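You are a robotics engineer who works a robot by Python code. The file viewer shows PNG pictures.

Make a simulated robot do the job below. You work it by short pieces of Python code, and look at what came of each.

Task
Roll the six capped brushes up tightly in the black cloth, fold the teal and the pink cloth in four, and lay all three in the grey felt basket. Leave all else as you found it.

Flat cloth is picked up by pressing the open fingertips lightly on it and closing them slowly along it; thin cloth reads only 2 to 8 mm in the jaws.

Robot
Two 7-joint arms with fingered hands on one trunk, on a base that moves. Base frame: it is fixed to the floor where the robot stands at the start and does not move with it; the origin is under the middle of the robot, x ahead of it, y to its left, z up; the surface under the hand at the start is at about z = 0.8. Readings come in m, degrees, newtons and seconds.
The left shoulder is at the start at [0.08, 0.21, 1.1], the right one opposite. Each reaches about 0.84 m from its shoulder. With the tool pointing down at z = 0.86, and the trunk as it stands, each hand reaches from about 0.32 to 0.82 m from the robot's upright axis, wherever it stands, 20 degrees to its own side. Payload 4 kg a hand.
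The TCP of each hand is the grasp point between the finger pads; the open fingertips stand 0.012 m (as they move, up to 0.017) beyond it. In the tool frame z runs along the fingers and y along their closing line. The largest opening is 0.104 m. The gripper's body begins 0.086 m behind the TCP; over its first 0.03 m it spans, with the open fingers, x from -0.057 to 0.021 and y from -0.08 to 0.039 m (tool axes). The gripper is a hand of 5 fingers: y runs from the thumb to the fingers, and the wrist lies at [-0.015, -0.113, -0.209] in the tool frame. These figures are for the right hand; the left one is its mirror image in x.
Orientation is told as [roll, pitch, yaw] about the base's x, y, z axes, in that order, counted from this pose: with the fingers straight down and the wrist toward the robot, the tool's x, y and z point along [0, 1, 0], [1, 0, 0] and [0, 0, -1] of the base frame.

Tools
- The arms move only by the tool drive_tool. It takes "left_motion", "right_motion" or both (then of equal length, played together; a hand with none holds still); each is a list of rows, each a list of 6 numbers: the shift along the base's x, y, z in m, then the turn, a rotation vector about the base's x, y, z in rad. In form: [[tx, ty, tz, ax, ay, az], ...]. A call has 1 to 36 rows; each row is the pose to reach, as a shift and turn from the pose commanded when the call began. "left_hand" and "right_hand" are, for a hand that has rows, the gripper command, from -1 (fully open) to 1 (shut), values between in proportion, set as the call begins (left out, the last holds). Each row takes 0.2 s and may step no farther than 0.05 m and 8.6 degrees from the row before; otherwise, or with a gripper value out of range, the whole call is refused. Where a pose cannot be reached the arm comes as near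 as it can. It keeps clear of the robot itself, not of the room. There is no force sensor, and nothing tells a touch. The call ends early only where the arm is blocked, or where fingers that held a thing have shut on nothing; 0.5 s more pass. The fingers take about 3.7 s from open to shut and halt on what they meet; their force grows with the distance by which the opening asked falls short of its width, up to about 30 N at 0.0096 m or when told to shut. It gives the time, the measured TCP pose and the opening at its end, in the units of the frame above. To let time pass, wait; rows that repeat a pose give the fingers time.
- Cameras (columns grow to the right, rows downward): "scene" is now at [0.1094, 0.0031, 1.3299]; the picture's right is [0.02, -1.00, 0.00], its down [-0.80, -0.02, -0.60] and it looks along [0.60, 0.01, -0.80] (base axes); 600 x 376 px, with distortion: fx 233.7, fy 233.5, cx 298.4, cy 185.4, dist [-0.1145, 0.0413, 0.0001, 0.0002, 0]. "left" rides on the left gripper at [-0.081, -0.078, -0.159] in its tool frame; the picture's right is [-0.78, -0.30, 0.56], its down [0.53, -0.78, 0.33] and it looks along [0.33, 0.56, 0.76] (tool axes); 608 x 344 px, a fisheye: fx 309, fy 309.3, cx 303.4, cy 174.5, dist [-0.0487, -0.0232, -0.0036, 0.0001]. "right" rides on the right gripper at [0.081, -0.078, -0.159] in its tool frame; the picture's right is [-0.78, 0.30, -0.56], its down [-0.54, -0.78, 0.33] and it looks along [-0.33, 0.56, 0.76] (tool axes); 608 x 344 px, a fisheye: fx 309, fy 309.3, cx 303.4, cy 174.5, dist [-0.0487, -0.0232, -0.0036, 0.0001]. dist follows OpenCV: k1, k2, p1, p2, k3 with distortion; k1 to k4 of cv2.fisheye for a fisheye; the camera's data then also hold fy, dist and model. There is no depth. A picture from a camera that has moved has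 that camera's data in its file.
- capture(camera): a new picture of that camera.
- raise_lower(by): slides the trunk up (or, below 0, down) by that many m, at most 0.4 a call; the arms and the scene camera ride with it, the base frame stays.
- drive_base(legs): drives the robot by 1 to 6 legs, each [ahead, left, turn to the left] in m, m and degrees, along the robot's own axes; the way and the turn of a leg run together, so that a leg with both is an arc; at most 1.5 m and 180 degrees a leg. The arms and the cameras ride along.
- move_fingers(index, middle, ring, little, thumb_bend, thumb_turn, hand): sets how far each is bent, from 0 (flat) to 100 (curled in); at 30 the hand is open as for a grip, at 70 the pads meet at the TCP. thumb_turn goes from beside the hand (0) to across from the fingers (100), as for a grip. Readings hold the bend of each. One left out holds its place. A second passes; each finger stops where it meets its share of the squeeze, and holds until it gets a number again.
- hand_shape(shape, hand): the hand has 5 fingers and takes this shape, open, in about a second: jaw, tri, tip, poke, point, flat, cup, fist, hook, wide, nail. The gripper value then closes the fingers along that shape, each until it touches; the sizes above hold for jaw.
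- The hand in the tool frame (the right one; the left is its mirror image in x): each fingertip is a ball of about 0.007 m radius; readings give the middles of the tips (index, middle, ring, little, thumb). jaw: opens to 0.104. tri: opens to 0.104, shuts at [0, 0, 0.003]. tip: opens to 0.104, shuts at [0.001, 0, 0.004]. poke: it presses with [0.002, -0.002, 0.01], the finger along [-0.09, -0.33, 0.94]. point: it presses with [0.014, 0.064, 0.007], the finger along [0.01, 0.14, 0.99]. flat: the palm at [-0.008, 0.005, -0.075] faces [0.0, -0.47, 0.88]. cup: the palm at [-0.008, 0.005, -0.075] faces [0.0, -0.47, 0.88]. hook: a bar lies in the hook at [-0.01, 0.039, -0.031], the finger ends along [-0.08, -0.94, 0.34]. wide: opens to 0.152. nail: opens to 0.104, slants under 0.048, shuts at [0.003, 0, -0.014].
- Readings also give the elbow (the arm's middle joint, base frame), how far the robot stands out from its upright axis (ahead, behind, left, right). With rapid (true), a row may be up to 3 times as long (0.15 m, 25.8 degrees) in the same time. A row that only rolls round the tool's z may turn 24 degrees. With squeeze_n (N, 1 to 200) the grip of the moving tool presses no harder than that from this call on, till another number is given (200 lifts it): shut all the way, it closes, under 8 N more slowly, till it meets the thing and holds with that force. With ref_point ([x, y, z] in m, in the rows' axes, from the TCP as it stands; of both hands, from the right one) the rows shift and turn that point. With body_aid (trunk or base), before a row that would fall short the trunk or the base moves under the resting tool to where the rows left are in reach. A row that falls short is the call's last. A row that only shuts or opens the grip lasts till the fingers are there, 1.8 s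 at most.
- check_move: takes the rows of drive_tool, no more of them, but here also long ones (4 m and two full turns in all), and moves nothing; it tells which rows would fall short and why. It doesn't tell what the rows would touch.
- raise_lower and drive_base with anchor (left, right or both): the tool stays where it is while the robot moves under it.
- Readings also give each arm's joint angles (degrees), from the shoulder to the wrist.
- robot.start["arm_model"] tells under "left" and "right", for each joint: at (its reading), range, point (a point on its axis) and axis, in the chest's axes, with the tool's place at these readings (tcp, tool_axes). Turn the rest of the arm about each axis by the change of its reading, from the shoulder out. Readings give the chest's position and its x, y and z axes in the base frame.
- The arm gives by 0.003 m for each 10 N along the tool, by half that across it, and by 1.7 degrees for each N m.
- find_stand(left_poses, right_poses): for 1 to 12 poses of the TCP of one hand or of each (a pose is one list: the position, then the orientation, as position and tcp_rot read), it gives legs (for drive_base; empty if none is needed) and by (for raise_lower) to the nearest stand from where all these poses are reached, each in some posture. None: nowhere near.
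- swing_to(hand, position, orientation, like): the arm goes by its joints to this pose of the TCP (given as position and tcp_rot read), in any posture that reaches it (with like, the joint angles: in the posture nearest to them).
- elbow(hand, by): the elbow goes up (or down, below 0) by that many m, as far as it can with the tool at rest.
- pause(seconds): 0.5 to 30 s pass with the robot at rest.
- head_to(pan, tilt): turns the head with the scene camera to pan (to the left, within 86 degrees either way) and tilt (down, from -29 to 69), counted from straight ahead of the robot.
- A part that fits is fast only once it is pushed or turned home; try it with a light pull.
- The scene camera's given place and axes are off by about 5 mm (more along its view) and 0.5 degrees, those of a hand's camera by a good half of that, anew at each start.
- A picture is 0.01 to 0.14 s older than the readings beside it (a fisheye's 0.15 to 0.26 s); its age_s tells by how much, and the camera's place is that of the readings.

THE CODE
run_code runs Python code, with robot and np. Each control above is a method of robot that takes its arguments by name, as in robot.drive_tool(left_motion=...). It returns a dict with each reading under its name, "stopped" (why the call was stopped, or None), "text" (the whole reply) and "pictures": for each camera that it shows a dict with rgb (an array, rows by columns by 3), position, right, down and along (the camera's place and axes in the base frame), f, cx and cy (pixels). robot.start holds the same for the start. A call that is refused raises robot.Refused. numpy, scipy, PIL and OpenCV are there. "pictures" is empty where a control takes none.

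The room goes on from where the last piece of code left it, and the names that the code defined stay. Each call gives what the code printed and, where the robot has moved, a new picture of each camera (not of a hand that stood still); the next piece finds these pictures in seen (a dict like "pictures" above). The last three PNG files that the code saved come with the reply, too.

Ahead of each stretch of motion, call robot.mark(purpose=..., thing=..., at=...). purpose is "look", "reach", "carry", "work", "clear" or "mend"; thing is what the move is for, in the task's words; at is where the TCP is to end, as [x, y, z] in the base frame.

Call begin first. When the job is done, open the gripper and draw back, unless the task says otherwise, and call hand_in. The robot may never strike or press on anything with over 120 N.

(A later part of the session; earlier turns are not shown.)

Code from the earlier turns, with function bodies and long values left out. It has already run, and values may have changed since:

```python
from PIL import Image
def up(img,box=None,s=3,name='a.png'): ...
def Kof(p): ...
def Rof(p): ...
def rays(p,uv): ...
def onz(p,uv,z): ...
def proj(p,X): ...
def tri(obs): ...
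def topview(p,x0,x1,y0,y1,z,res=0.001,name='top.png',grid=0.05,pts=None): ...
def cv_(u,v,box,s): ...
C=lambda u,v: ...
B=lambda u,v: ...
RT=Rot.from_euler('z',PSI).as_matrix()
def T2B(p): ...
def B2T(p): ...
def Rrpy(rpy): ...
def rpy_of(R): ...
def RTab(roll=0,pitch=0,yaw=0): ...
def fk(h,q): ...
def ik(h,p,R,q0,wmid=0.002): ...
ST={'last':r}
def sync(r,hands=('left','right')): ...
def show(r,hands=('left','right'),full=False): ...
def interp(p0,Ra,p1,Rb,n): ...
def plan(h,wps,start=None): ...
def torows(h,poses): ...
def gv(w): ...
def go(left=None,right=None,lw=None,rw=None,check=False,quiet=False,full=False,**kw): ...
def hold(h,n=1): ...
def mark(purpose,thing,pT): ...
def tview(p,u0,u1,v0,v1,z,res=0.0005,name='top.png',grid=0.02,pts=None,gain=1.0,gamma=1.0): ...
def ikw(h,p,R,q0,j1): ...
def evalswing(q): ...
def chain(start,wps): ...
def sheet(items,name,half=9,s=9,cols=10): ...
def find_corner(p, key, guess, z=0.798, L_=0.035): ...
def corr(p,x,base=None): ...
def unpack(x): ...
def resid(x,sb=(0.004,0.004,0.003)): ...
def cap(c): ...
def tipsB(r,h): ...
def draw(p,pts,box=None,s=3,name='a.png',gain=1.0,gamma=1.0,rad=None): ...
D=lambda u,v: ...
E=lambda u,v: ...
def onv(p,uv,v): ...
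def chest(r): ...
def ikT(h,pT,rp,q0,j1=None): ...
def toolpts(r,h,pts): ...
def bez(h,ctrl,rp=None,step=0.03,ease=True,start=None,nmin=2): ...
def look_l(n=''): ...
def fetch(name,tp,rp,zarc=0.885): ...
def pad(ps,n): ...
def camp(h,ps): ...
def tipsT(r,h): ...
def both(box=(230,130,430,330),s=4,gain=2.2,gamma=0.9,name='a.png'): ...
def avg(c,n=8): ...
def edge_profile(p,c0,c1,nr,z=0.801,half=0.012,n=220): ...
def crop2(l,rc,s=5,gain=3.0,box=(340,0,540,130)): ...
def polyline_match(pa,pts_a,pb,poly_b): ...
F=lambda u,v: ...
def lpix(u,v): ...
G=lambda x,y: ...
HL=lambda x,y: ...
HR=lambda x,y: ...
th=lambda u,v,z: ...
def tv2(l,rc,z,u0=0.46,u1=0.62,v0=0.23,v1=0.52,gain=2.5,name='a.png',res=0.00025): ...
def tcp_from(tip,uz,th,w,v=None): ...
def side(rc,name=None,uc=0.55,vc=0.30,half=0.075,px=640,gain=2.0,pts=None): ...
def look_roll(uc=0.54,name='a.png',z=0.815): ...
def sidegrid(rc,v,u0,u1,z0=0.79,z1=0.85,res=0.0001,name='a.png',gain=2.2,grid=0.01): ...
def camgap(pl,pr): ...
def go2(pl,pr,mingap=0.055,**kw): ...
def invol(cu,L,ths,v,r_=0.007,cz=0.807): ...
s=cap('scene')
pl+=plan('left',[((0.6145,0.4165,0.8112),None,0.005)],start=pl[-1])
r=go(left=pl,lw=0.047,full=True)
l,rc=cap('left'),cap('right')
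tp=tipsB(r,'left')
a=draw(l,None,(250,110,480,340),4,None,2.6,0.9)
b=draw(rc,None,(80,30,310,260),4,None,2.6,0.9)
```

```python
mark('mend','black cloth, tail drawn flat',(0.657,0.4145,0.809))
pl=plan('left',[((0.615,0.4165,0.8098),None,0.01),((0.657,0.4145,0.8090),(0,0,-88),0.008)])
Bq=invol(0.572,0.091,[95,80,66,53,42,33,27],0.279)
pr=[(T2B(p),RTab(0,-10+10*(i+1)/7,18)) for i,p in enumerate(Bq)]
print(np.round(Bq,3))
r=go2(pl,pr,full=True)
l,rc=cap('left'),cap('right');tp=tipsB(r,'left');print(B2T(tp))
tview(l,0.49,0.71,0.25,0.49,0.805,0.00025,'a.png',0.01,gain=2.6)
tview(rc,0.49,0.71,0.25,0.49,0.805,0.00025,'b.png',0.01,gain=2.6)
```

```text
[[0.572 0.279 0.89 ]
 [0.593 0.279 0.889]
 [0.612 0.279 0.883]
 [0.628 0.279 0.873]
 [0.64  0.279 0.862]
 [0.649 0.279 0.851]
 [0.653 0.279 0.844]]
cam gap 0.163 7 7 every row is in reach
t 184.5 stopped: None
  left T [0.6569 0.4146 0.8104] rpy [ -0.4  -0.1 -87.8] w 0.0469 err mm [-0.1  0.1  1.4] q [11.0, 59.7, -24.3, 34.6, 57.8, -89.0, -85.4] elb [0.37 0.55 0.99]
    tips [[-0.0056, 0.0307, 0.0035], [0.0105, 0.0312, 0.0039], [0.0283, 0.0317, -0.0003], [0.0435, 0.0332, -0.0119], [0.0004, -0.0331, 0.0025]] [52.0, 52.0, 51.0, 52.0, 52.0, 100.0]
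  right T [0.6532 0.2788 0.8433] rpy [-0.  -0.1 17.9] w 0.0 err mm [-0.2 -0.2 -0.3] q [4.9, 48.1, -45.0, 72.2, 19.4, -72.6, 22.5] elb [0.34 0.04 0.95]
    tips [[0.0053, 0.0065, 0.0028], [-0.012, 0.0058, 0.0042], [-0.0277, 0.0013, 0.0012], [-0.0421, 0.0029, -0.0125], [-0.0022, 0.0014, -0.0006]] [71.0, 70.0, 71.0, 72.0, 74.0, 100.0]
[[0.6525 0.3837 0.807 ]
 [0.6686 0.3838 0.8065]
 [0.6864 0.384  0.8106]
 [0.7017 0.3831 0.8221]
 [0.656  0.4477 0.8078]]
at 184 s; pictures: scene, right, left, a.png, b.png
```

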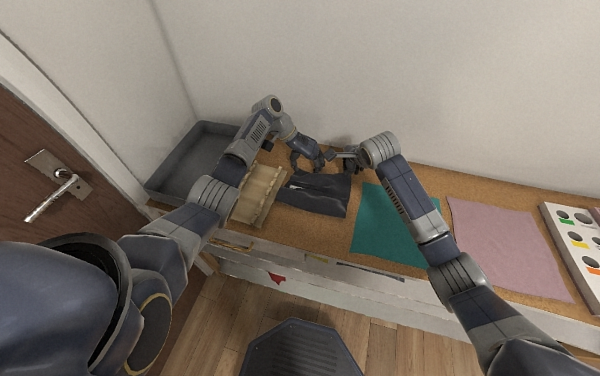

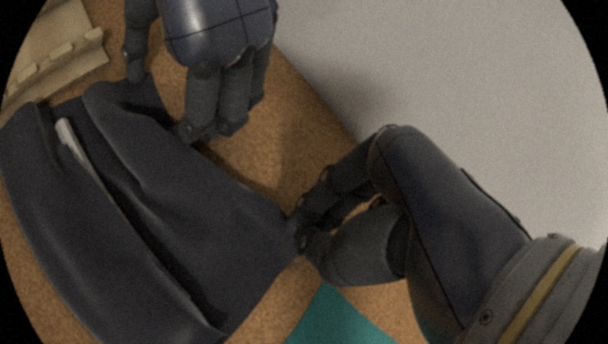

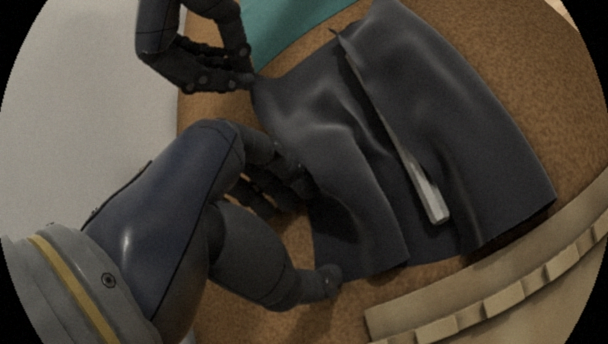

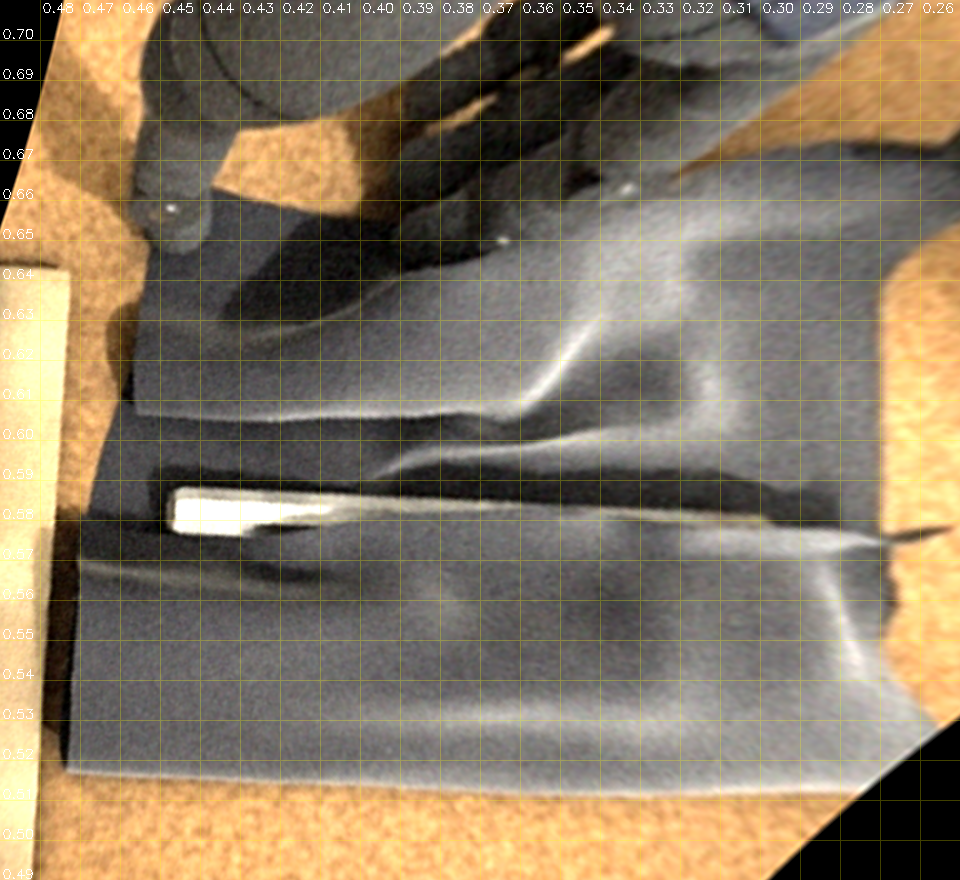

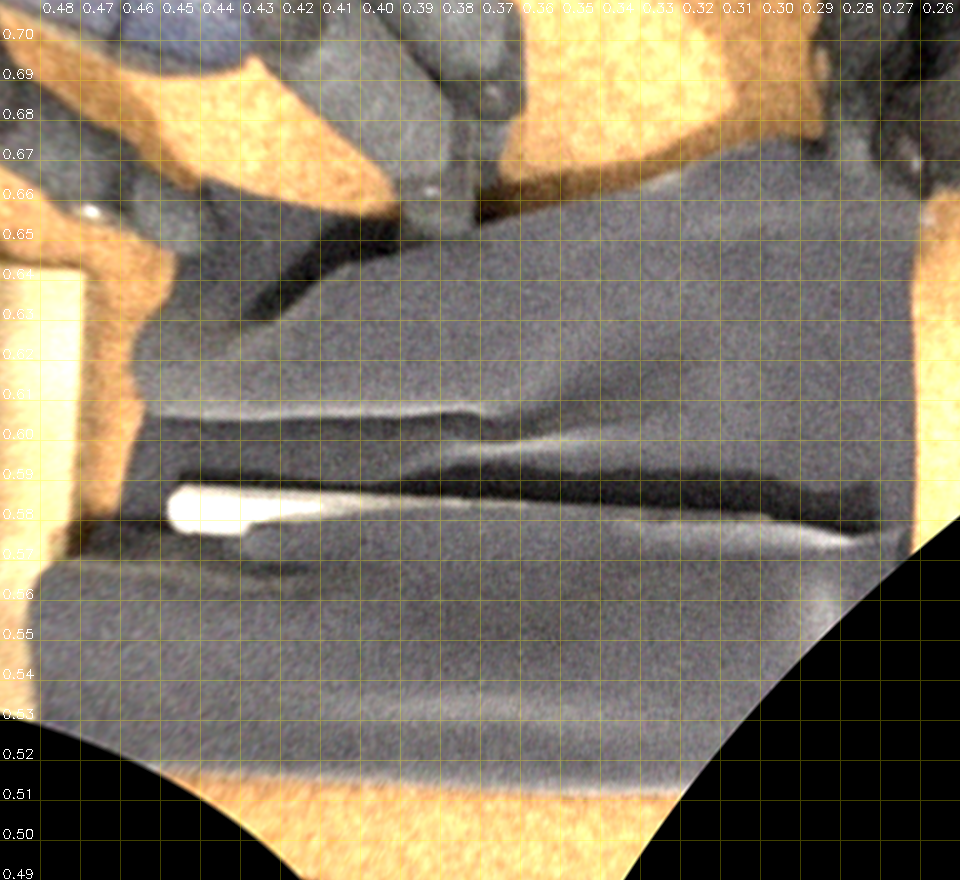

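```python
mark('reach','black cloth, far edge',(0.651,0.404,0.808))
pl=plan('left',[((0.656,0.4148,0.8135),(0,0,-89),0.01),((0.651,0.4158,0.8135),(0,0,-93),0.01),((0.651,0.4158,0.8080),None,0.01)])
r=go(left=pl,full=True)
pl=plan('left',[((0.651,0.405,0.8080),None,0.01,8)])
r=go(left=pl,lw=0.0,full=True,squeeze_n=10)
l,rc=cap('left'),cap('right');tp=tipsB(r,'left');print(B2T(tp))
a=draw(l,None,(250,110,480,340),4,None,2.6,0.9);b=draw(rc,None,(80,0,310,230),4,None,2.6,0.9)
Image.fromarray(np.hstack([a,b])).save('a.png')
```

```text
t 185.4 stopped: None
  left T [0.6515 0.4155 0.8105] rpy [  0.   0. -93.] w 0.0476 err mm [ 0.5 -0.3  2.5] q [10.7, 60.6, -24.7, 32.9, 58.4, -91.3, -90.3] elb [0.37 0.55 1.  ]
    tips [[-0.0049, 0.0308, 0.004], [0.0105, 0.0312, 0.0039], [0.0283, 0.0317, -0.0003], [0.0435, 0.0332, -0.0119], [0.0004, -0.0331, 0.0025]] [52.0, 52.0, 51.0, 52.0, 52.0, 100.0]
t 187.5 stopped: None
  left T [0.6519 0.4074 0.8113] rpy [  0.    0.3 -92.9] w 0.006 err mm [0.9 2.4 3.3] q [9.6, 60.7, -24.7, 33.1, 58.1, -90.8, -89.2] elb [0.37 0.54 1.  ]
    tips [[-0.0061, 0.0216, 0.0037], [0.0111, 0.0034, 0.0047], [0.0278, 0.0003, -0.0005], [0.0416, 0.0022, -0.0116], [-0.0003, -0.0127, 0.0037]] [59.0, 71.0, 72.0, 72.0, 70.0, 100.0]
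[[0.6448 0.3862 0.8075]
 [0.6629 0.4035 0.8066]
 [0.6797 0.4057 0.8118]
 [0.6934 0.403  0.8229]
 [0.6523 0.4201 0.8077]]
at 188 s; pictures: scene, left, a.png
```

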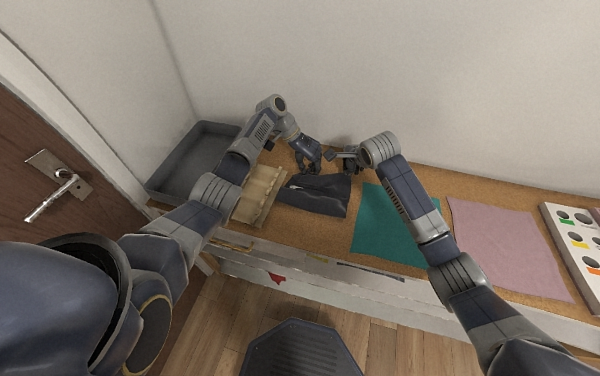

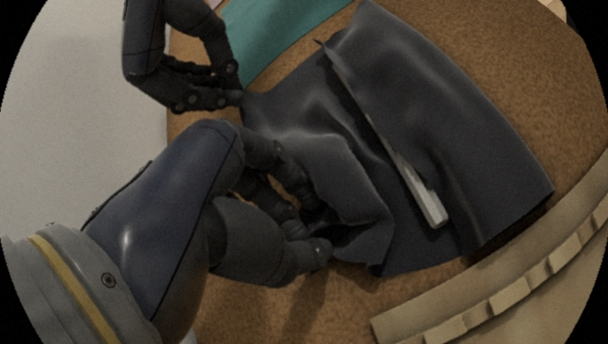

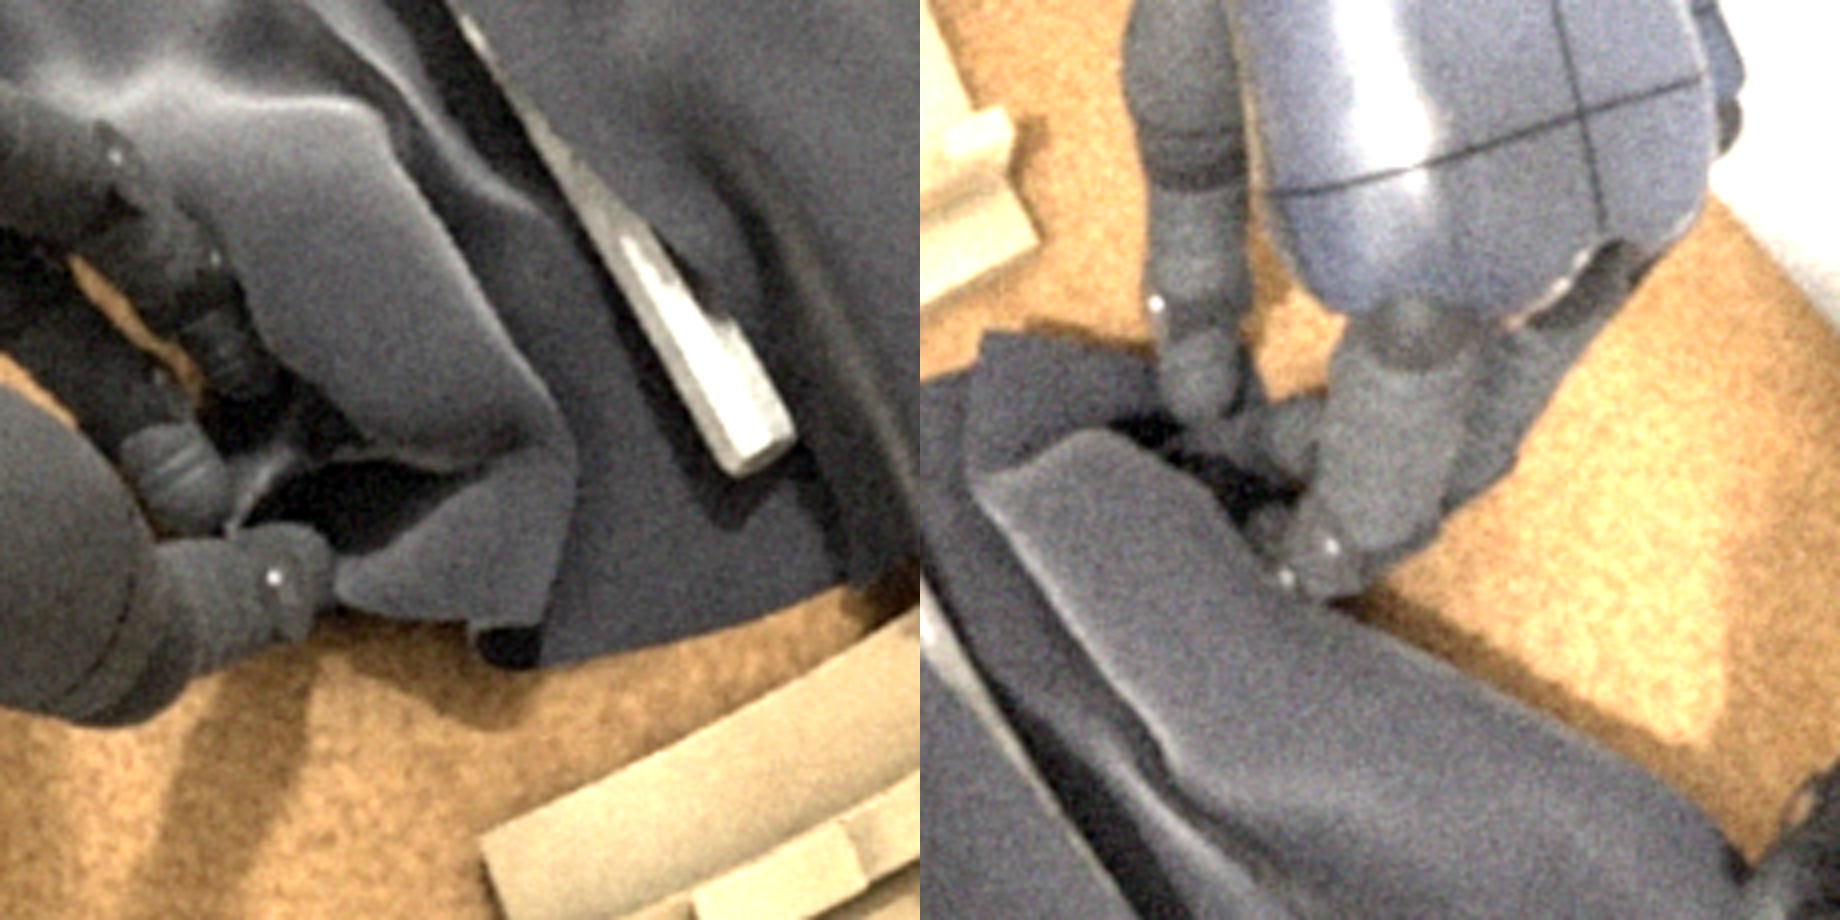

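```python
pl=plan('left',[((0.651,0.407,0.8094),None,0.01)]);pl+=[pl[-1]]*3
r=go(left=pl,lw=0.0,full=True,squeeze_n=20)
l,rc=cap('left'),cap('right');tp=tipsB(r,'left');print(B2T(tp))
a=draw(l,None,(250,110,480,340),4,None,2.6,0.9);b=draw(rc,None,(80,0,310,230),4,None,2.6,0.9)
Image.fromarray(np.hstack([a,b])).save('a.png')
```

```text
t 189.4 stopped: None
  left T [0.6519 0.4067 0.8103] rpy [ -0.1  -0.1 -92.9] w 0.0009 err mm [ 0.9 -0.3  0.9] q [9.8, 60.5, -24.6, 33.1, 58.3, -90.9, -89.4] elb [0.37 0.54 1.  ]
    tips [[-0.0075, 0.0207, 0.0043], [0.0098, -0.0064, 0.0014], [0.0269, 0.0055, 0.0], [0.042, 0.0069, -0.0116], [-0.0017, 0.0082, -0.0015]] [60.0, 74.0, 71.0, 70.0, 70.0, 100.0]
[[0.6434 0.3864 0.806 ]
 [0.662  0.4126 0.8089]
 [0.6785 0.3998 0.8103]
 [0.6935 0.3977 0.8218]
 [0.6498 0.3986 0.8118]]
at 189 s; pictures: scene, a.png
```

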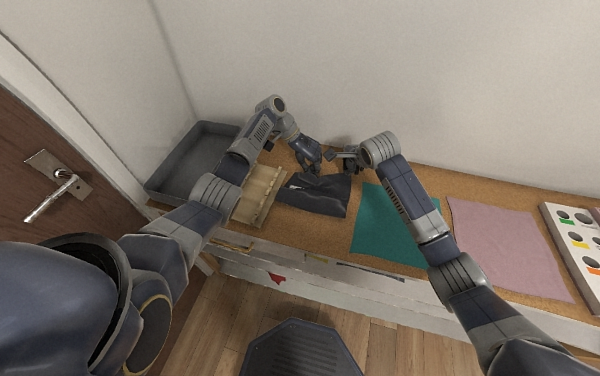

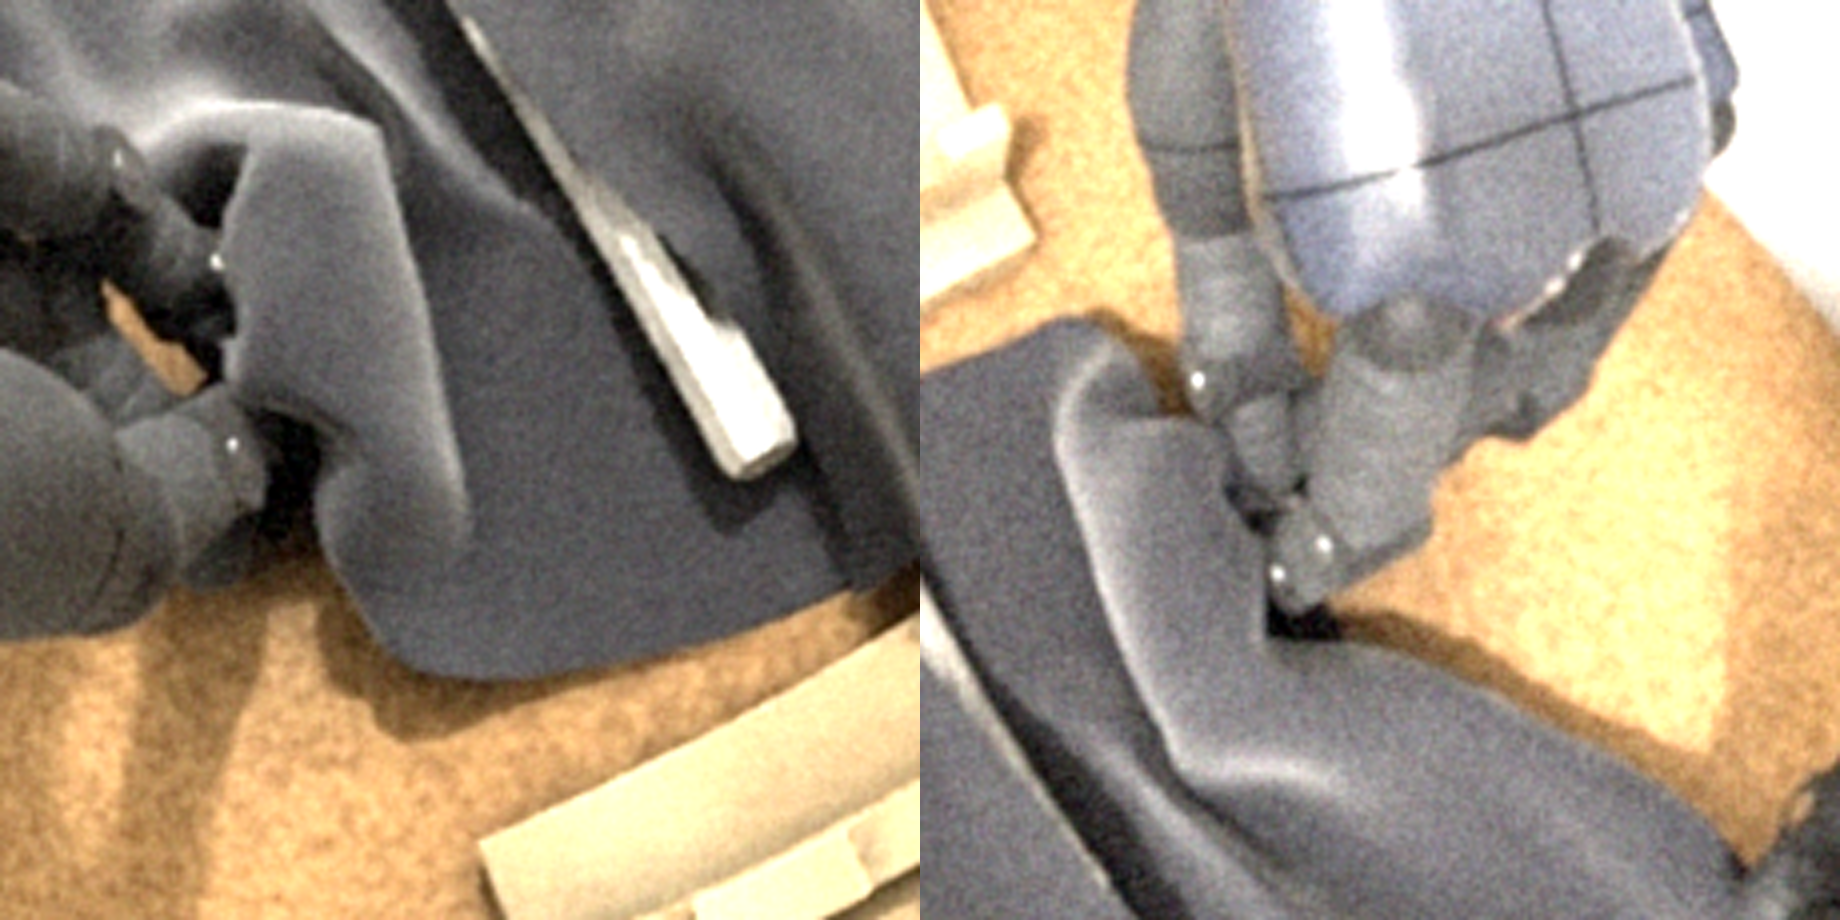

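```python
mark('work','black cloth, tail lifted over the brushes',(0.655,0.418,0.87))
pl=plan('left',[((0.652,0.409,0.822),(0,0,-92),0.008),((0.657,0.418,0.868),(0,0,-80),0.014)])
Bq=invol(0.572,0.090,[29,32,36,40,44,47],0.279)
pr=[(T2B(p),RTab(0,0,18)) for i,p in enumerate(Bq)]
r=go2(pl,pr,full=True)
l,rc=cap('left'),cap('right');tp=tipsB(r,'left');print(B2T(tp))
Image.fromarray(np.vstack([draw(l,None,None,2,None,2.2,0.9),draw(rc,None,None,2,None,2.2,0.9)])).save('b.png')
```

```text
cam gap 0.151 6 6 every row is in reach
t 191.1 stopped: None
  left T [0.657  0.4188 0.8684] rpy [ -0.1   0.  -80. ] w 0.0009 err mm [-0.   0.8  0.4] q [14.3, 59.4, -25.0, 47.7, 57.7, -92.6, -70.9] elb [0.36 0.56 0.99]
    tips [[-0.0071, 0.0204, 0.0038], [0.0098, -0.0064, 0.0014], [0.0269, 0.0055, 0.0], [0.042, 0.0069, -0.0116], [-0.0017, 0.0082, -0.0015]] [60.0, 74.0, 71.0, 70.0, 70.0, 100.0]
  right T [0.6346 0.2791 0.8665] rpy [-0.  -0.1 17.9] w 0.0 err mm [-0.   0.1 -0.3] q [6.4, 48.3, -46.3, 78.7, 19.8, -78.1, 24.6] elb [0.34 0.03 0.95]
    tips [[0.0053, 0.0065, 0.0028], [-0.012, 0.0058, 0.0042], [-0.0277, 0.0013, 0.0012], [-0.0421, 0.0029, -0.0125], [-0.0022, 0.0014, -0.0006]] [71.0, 70.0, 71.0, 72.0, 74.0, 100.0]
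[[0.6535 0.3975 0.8646]
 [0.6655 0.4268 0.867 ]
 [0.6844 0.4181 0.8684]
 [0.6996 0.4193 0.8799]
 [0.6567 0.4104 0.8699]]
at 191 s; pictures: scene, right, left, b.png
```

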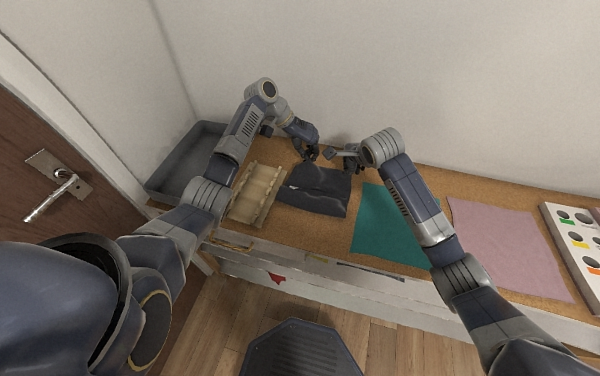

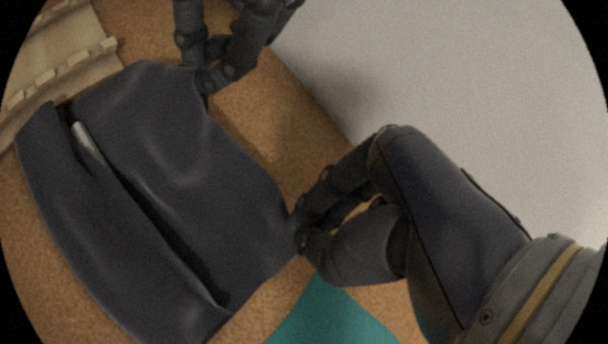

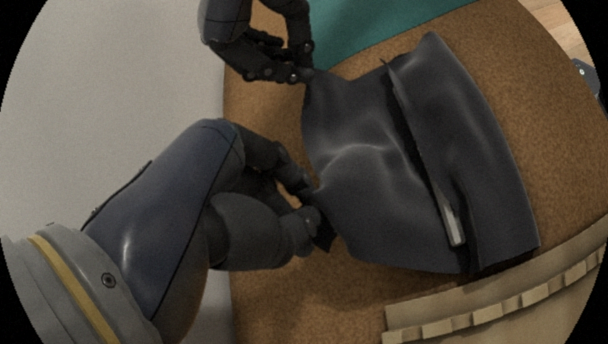

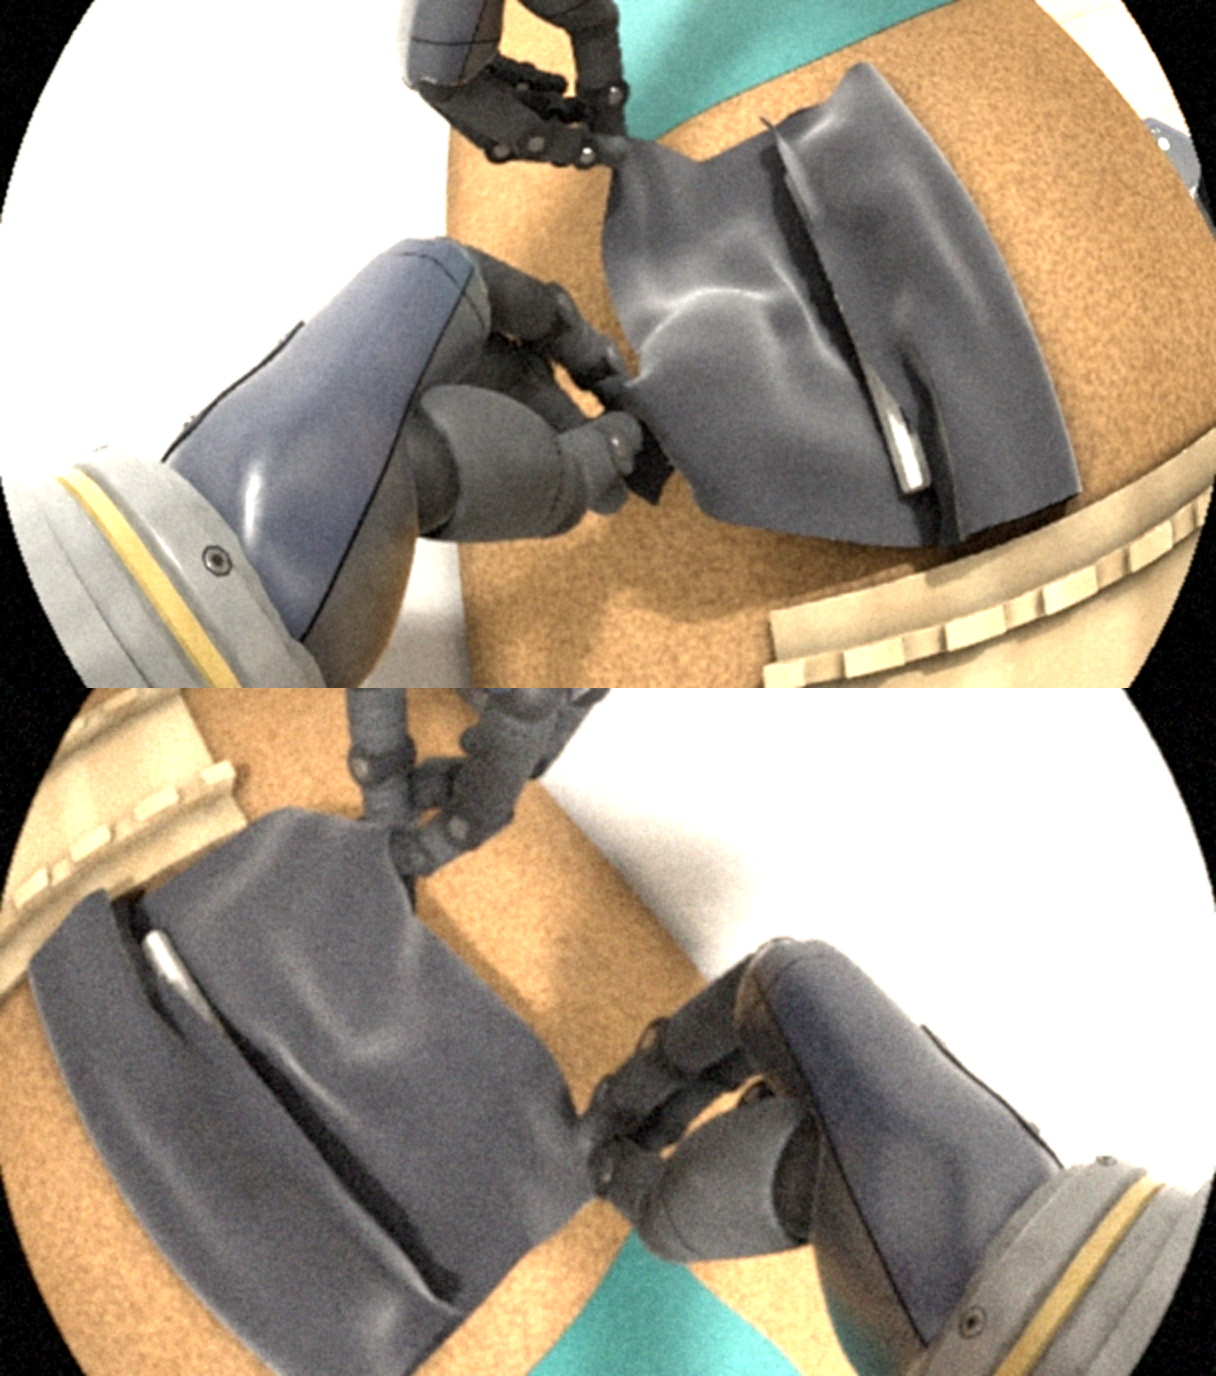

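```python
ths=[54,67,82,97,112,126,138,148,155]
A=invol(0.584,0.103,ths,0.44);Bq=invol(0.573,0.089,[56,69,83,97,112,126,138,148,155],0.278)
A=[(p[0]+0.001,0.418+0.02*min(1,(i+1)/5),p[2]-0.002) for i,p in enumerate(A)]
pl=[(T2B(p),RTab(0,0,-80+10*(i+1)/9)) for i,p in enumerate(A)]
pr=[(T2B(p),RTab(0,-10*(i+1)/9,18)) for i,p in enumerate(Bq)]
mark('work','black cloth, tail laid over the brushes',A[-1])
r=go2(pl,pr,full=True)
l,rc=cap('left'),cap('right');s=cap('scene')
Image.fromarray(np.vstack([draw(l,None,None,2,None,2.2,0.9),draw(rc,None,None,2,None,2.2,0.9)])).save('b.png')
tview(l,0.45,0.63,0.23,0.49,0.825,0.00025,'a.png',0.01,gain=2.8)
```

```text
cam gap 0.156 9 9 every row is in reach
t 193.3 stopped: None
  left T [0.5114 0.4382 0.8504] rpy [  0.1  -0.1 -70.3] w 0.0009 err mm [-0.4  0.2  0.5] q [28.5, 29.7, -25.8, 94.3, 49.7, -102.5, -55.5] elb [0.24 0.56 0.89]
    tips [[-0.0071, 0.0204, 0.0038], [0.0098, -0.0064, 0.0014], [0.0269, 0.0055, 0.0], [0.042, 0.0069, -0.0116], [-0.0017, 0.0082, -0.0015]] [60.0, 74.0, 71.0, 70.0, 70.0, 100.0]
  right T [0.5121 0.2781 0.8463] rpy [-0.1 -9.8 17.9] w 0.0 err mm [-0.3  0.1  0.3] q [19.2, 20.1, -59.5, 109.2, -3.1, -76.8, 27.5] elb [0.21 0.02 0.88]
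    tips [[0.0053, 0.0065, 0.0028], [-0.012, 0.0058, 0.0042], [-0.0277, 0.0013, 0.0012], [-0.0421, 0.0029, -0.0125], [-0.0022, 0.0014, -0.0006]] [71.0, 70.0, 71.0, 72.0, 74.0, 100.0]
at 193 s; pictures: scene, right, left, b.png, a.png
```

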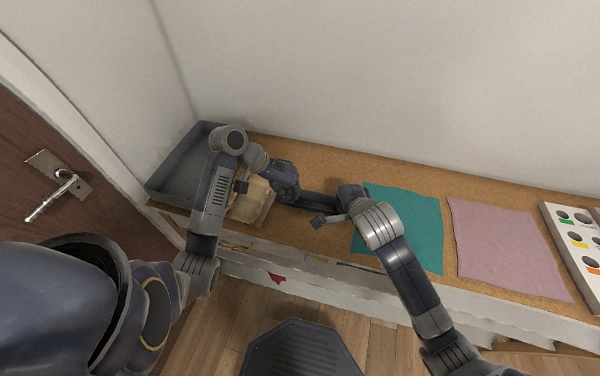

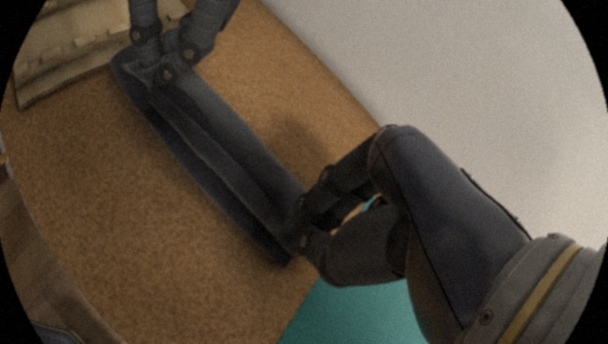

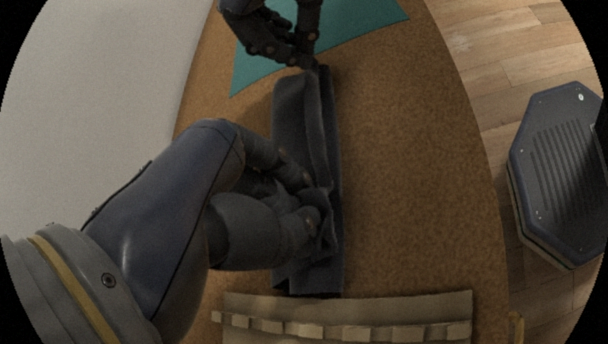

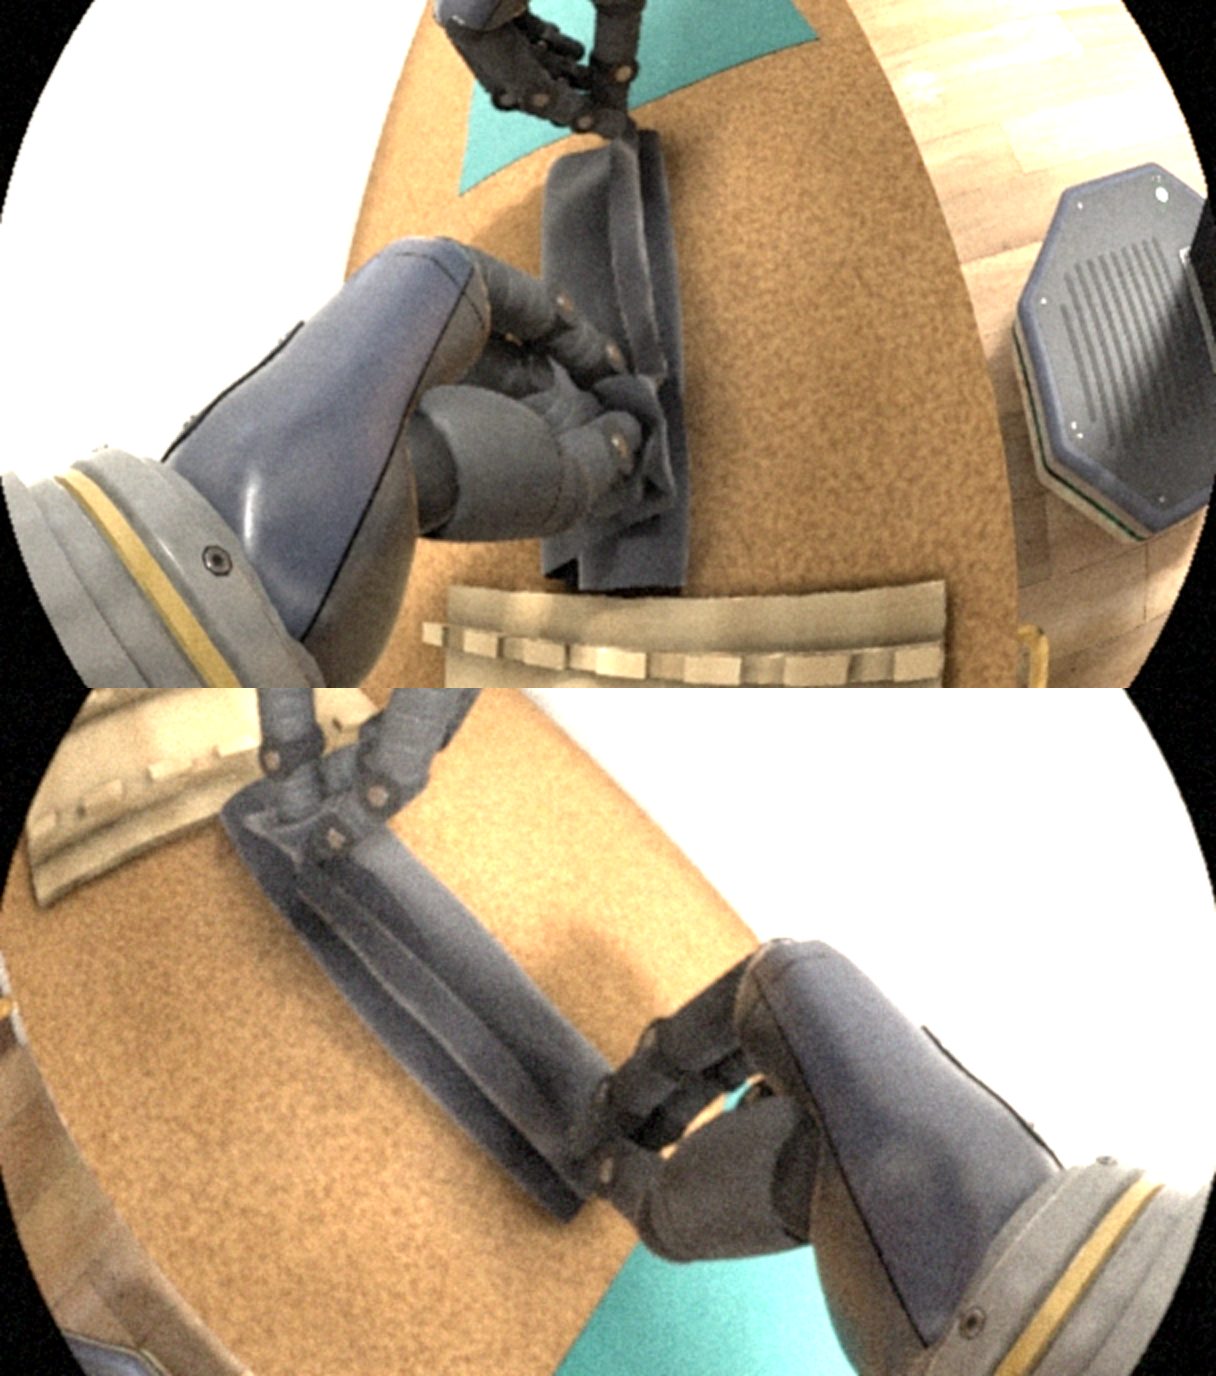

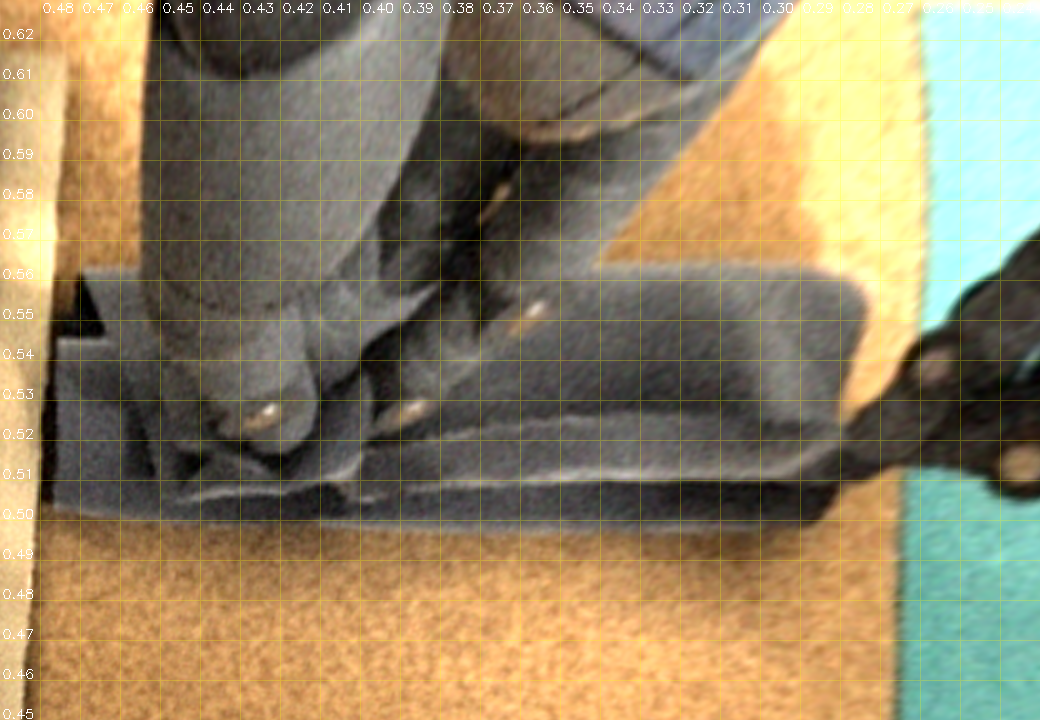

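```python
mark('work','black cloth, tail laid down',(0.506,0.438,0.838))
pl=plan('left',[((0.506,0.44,0.838),None,0.007)])
pr=plan('right',[((0.506,0.277,0.836),None,0.006)])
r=go2(pl,pr,quiet=True)
mark('clear','black cloth',(0.49,0.435,0.865))
pl=hold('left',2)+plan('left',[((0.503,0.443,0.838),None,0.01),((0.495,0.445,0.838),None,0.005)])
pl+=bez('left',[(0.485,0.445,0.86),(0.495,0.435,0.868)],(0,-20,-30),0.02,start=pl[-1])
pr=hold('right',2)+plan('right',[((0.499,0.277,0.835),None,0.01),((0.474,0.277,0.832),None,0.013)])
pr+=bez('right',[(0.468,0.28,0.86),(0.495,0.298,0.868)],(0,-20,24),0.02,start=pr[-1],nmin=len(pl)-len(pr))
r=go2(pl,pr,lw=0.04,rw=0.04,full=False)
l,rc=cap('left'),cap('right');s=cap('scene')
tview(l,0.45,0.63,0.23,0.49,0.82,0.00025,'a.png',0.01,gain=2.8)
tview(rc,0.45,0.63,0.23,0.49,0.82,0.00025,'b.png',0.01,gain=2.8)
print(B2T(l['position']),B2T(rc['position']))
```

```text
cam gap 0.165 2 2 every row is in reach
cam gap 0.109 13 13 every row is in reach
t 198.4 stopped: None
  left T [0.4948 0.4354 0.8688] rpy [ -0.  -19.9 -30.2] w 0.039 err mm [-0.2  0.4  0.8] q [32.5, -0.4, -20.5, 120.3, 35.9, -74.8, -37.6] elb [0.1  0.48 0.86]
  right T [0.495  0.298  0.8678] rpy [ -0.2 -19.6  24. ] w 0.039 err mm [-0.  -0.  -0.2] q [23.7, 9.3, -62.3, 115.4, -8.5, -65.4, 18.5] elb [0.16 0.04 0.86]
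[0.3466 0.4293 0.9894] [0.3471 0.3233 0.987 ]
at 198 s; pictures: scene, right, left, a.png, b.png
```

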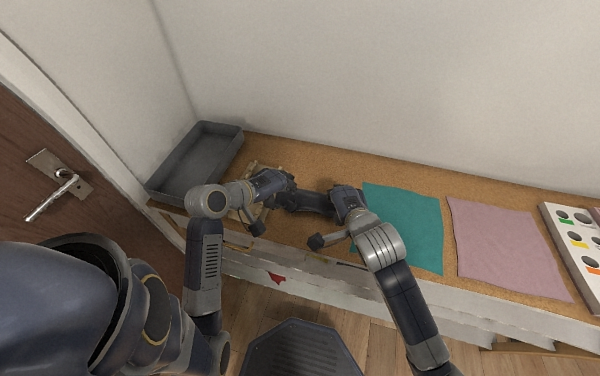

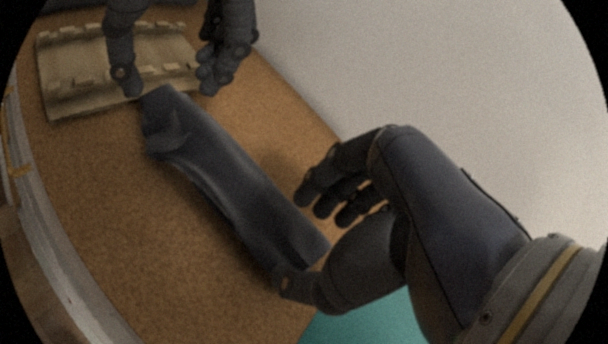

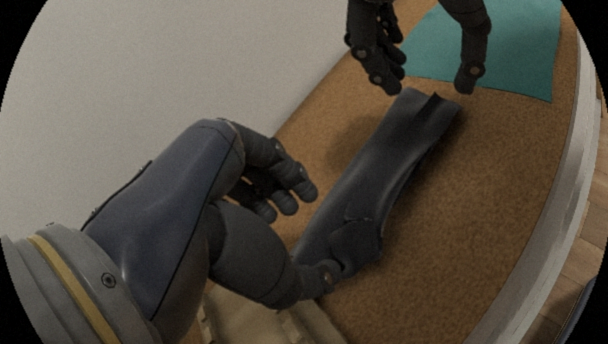

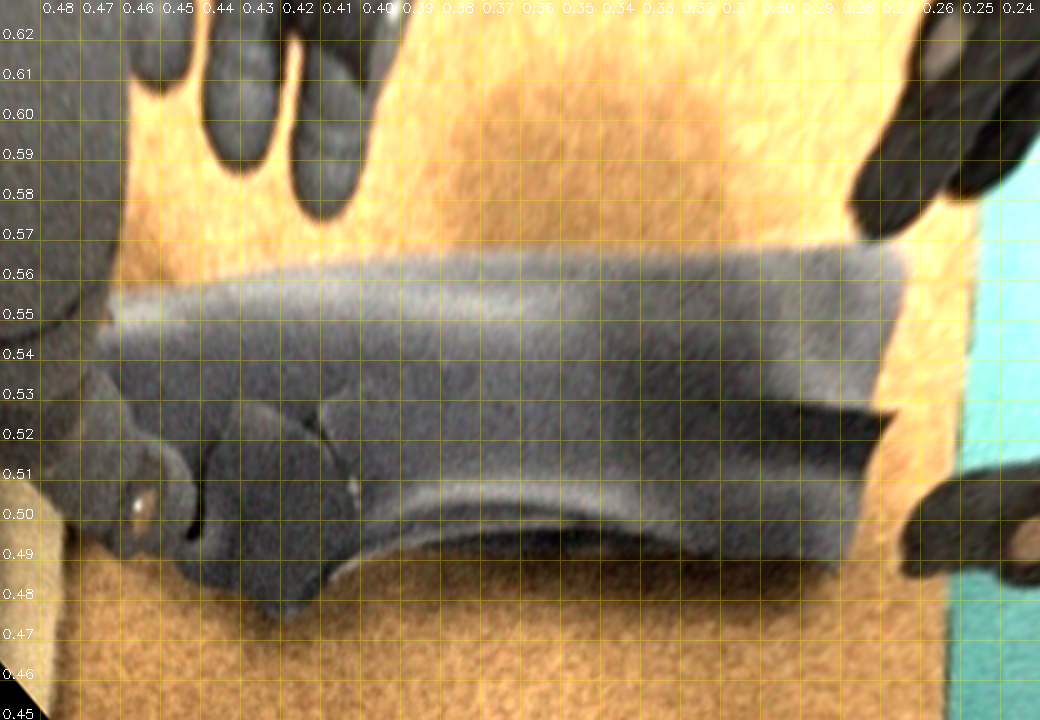

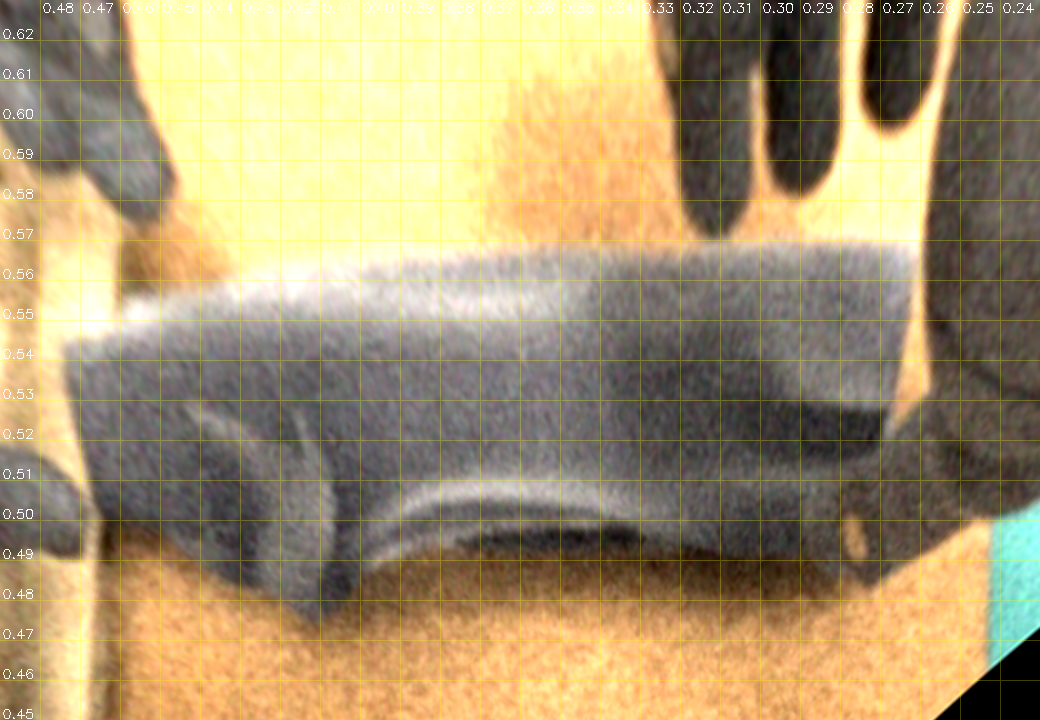

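```python
def tcp_tip(h,which,pT,rp,w):
    """TCP (T frame) that puts the thumb ('t'), the fingers' line ('f') or the pinch middle ('m') at pT"""
    o={'t':(0,-w/2-0.008,0.003),'f':(0,w/2+0.0075,0.004),'m':(0,0,0.0035)}[which]
    return tuple(np.array(pT)-RT.T@(RTab(*rp)@np.array(o)))
rpl,rpr=(0,-24,-25),(0,-24,22)
L0=tcp_tip('left','t',(0.481,0.440,0.8088),rpl,0.046);R0=tcp_tip('right','t',(0.483,0.293,0.8092),rpr,0.046)
L1=tcp_tip('left','m',(0.519,0.426,0.8162),rpl,0);R1=tcp_tip('right','m',(0.522,0.305,0.8166),rpr,0)
print(np.round([L0,L1,R0,R1],4))
mark('reach','black cloth, rear fold of the roll',L1)
pl=bez('left',[(L0[0]-0.002,L0[1],0.85),L0],rpl,0.015,nmin=4);pr=bez('right',[(R0[0]-0.002,R0[1],0.85),R0],rpr,0.015,nmin=len(pl))
r=go2(pl,pr,lw=0.046,rw=0.046)
print(tipsT(r,'left').round(3),tipsT(r,'right').round(3))
l,rc=cap('left'),cap('right')
Image.fromarray(np.vstack([draw(l,None,None,2,None,2.2,0.9),draw(rc,None,None,2,None,2.2,0.9)])).save('b.png')
```

```text
Traceback (most recent call last):
  File "code91", line 7, in <module>
    L1=tcp_tip('left','m',(0.519,0.426,0.8162),rpl,0);R1=tcp_tip('right','m',(0.522,0.305,0.8166),rpr,0)
  File "code91", line 4, in tcp_tip
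    return tuple(np.array(pT)-RT.T@(RTab(*rp)@np.array(o)))
                              ~~~~^^~~~~~~~~~~~~~~~~~~~~~~
ValueError: matmul: Input operand 1 does not have enough dimensions (has 0, gufunc core with signature (n?,k),(k,m?)->(n?,m?) requires 1)
at 198 s; pictures: none, as the robot has not moved
```

```python
R0=np.array([[0,1,0],[1,0,0],[0,0,-1.]])
r=ST['last'];show(r)
```

```text
t 198.4 stopped: None
  left T [0.4948 0.4354 0.8688] rpy [ -0.  -19.9 -30.2] w 0.039 err mm [-0.2  0.4  0.8] q [32.5, -0.4, -20.5, 120.3, 35.9, -74.8, -37.6] elb [0.1  0.48 0.86]
  right T [0.495  0.298  0.8678] rpy [ -0.2 -19.6  24. ] w 0.039 err mm [-0.  -0.  -0.2] q [23.7, 9.3, -62.3, 115.4, -8.5, -65.4, 18.5] elb [0.16 0.04 0.86]
at 198 s; pictures: none, as the robot has not moved
```

```python
rpl,rpr=(0,-24,-25),(0,-24,22)
gLa=tcp_tip('left','t',(0.481,0.440,0.8088),rpl,0.046);gRa=tcp_tip('right','t',(0.483,0.293,0.8092),rpr,0.046)
gLb=tcp_tip('left','m',(0.519,0.426,0.8162),rpl,0);gRb=tcp_tip('right','m',(0.522,0.305,0.8166),rpr,0)
print(np.round([gLa,gLb,gRa,gRb],4))
mark('reach','black cloth, rear fold of the roll',gLb)
pl=bez('left',[(gLa[0]-0.002,gLa[1],0.85),gLa],rpl,0.015,nmin=4);pr=bez('right',[(gRa[0]-0.002,gRa[1],0.85),gRa],rpr,0.015,nmin=len(pl))
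r=go2(pl,pr,lw=0.046,rw=0.046)
print(tipsT(r,'left').round(3),tipsT(r,'right').round(3))
l,rc=cap('left'),cap('right')
Image.fromarray(np.vstack([draw(l,None,None,2,None,2.2,0.9),draw(rc,None,None,2,None,2.2,0.9)])).save('b.png')
```

```text
[[0.5056 0.4285 0.8241]
 [0.5177 0.4266 0.8194]
 [0.5081 0.3032 0.8245]
 [0.5207 0.3045 0.8198]]
cam gap 0.085 4 5 every row is in reach
t 199.8 stopped: None
  left T [0.5049 0.4283 0.824 ] rpy [  0.1 -23.9 -25. ] w 0.0442 err mm [-0.6 -0.3 -0.1] q [31.5, -9.3, -20.8, 114.9, 35.3, -57.8, -43.6] elb [0.06 0.46 0.87]
  right T [0.5074 0.3029 0.8247] rpy [ -0.2 -23.7  22.3] w 0.0447 err mm [-0.7 -0.2  0.2] q [26.5, -0.7, -61.0, 108.1, -15.5, -48.6, 16.1] elb [0.11 0.06 0.86]
[[0.529 0.411 0.833]
 [0.536 0.426 0.832]
 [0.542 0.442 0.837]
 [0.546 0.457 0.849]
 [0.48  0.44  0.809]] [[0.532 0.32  0.834]
 [0.538 0.304 0.833]
 [0.543 0.288 0.837]
 [0.545 0.273 0.848]
 [0.483 0.293 0.81 ]]
at 200 s; pictures: scene, right, left, b.png
```

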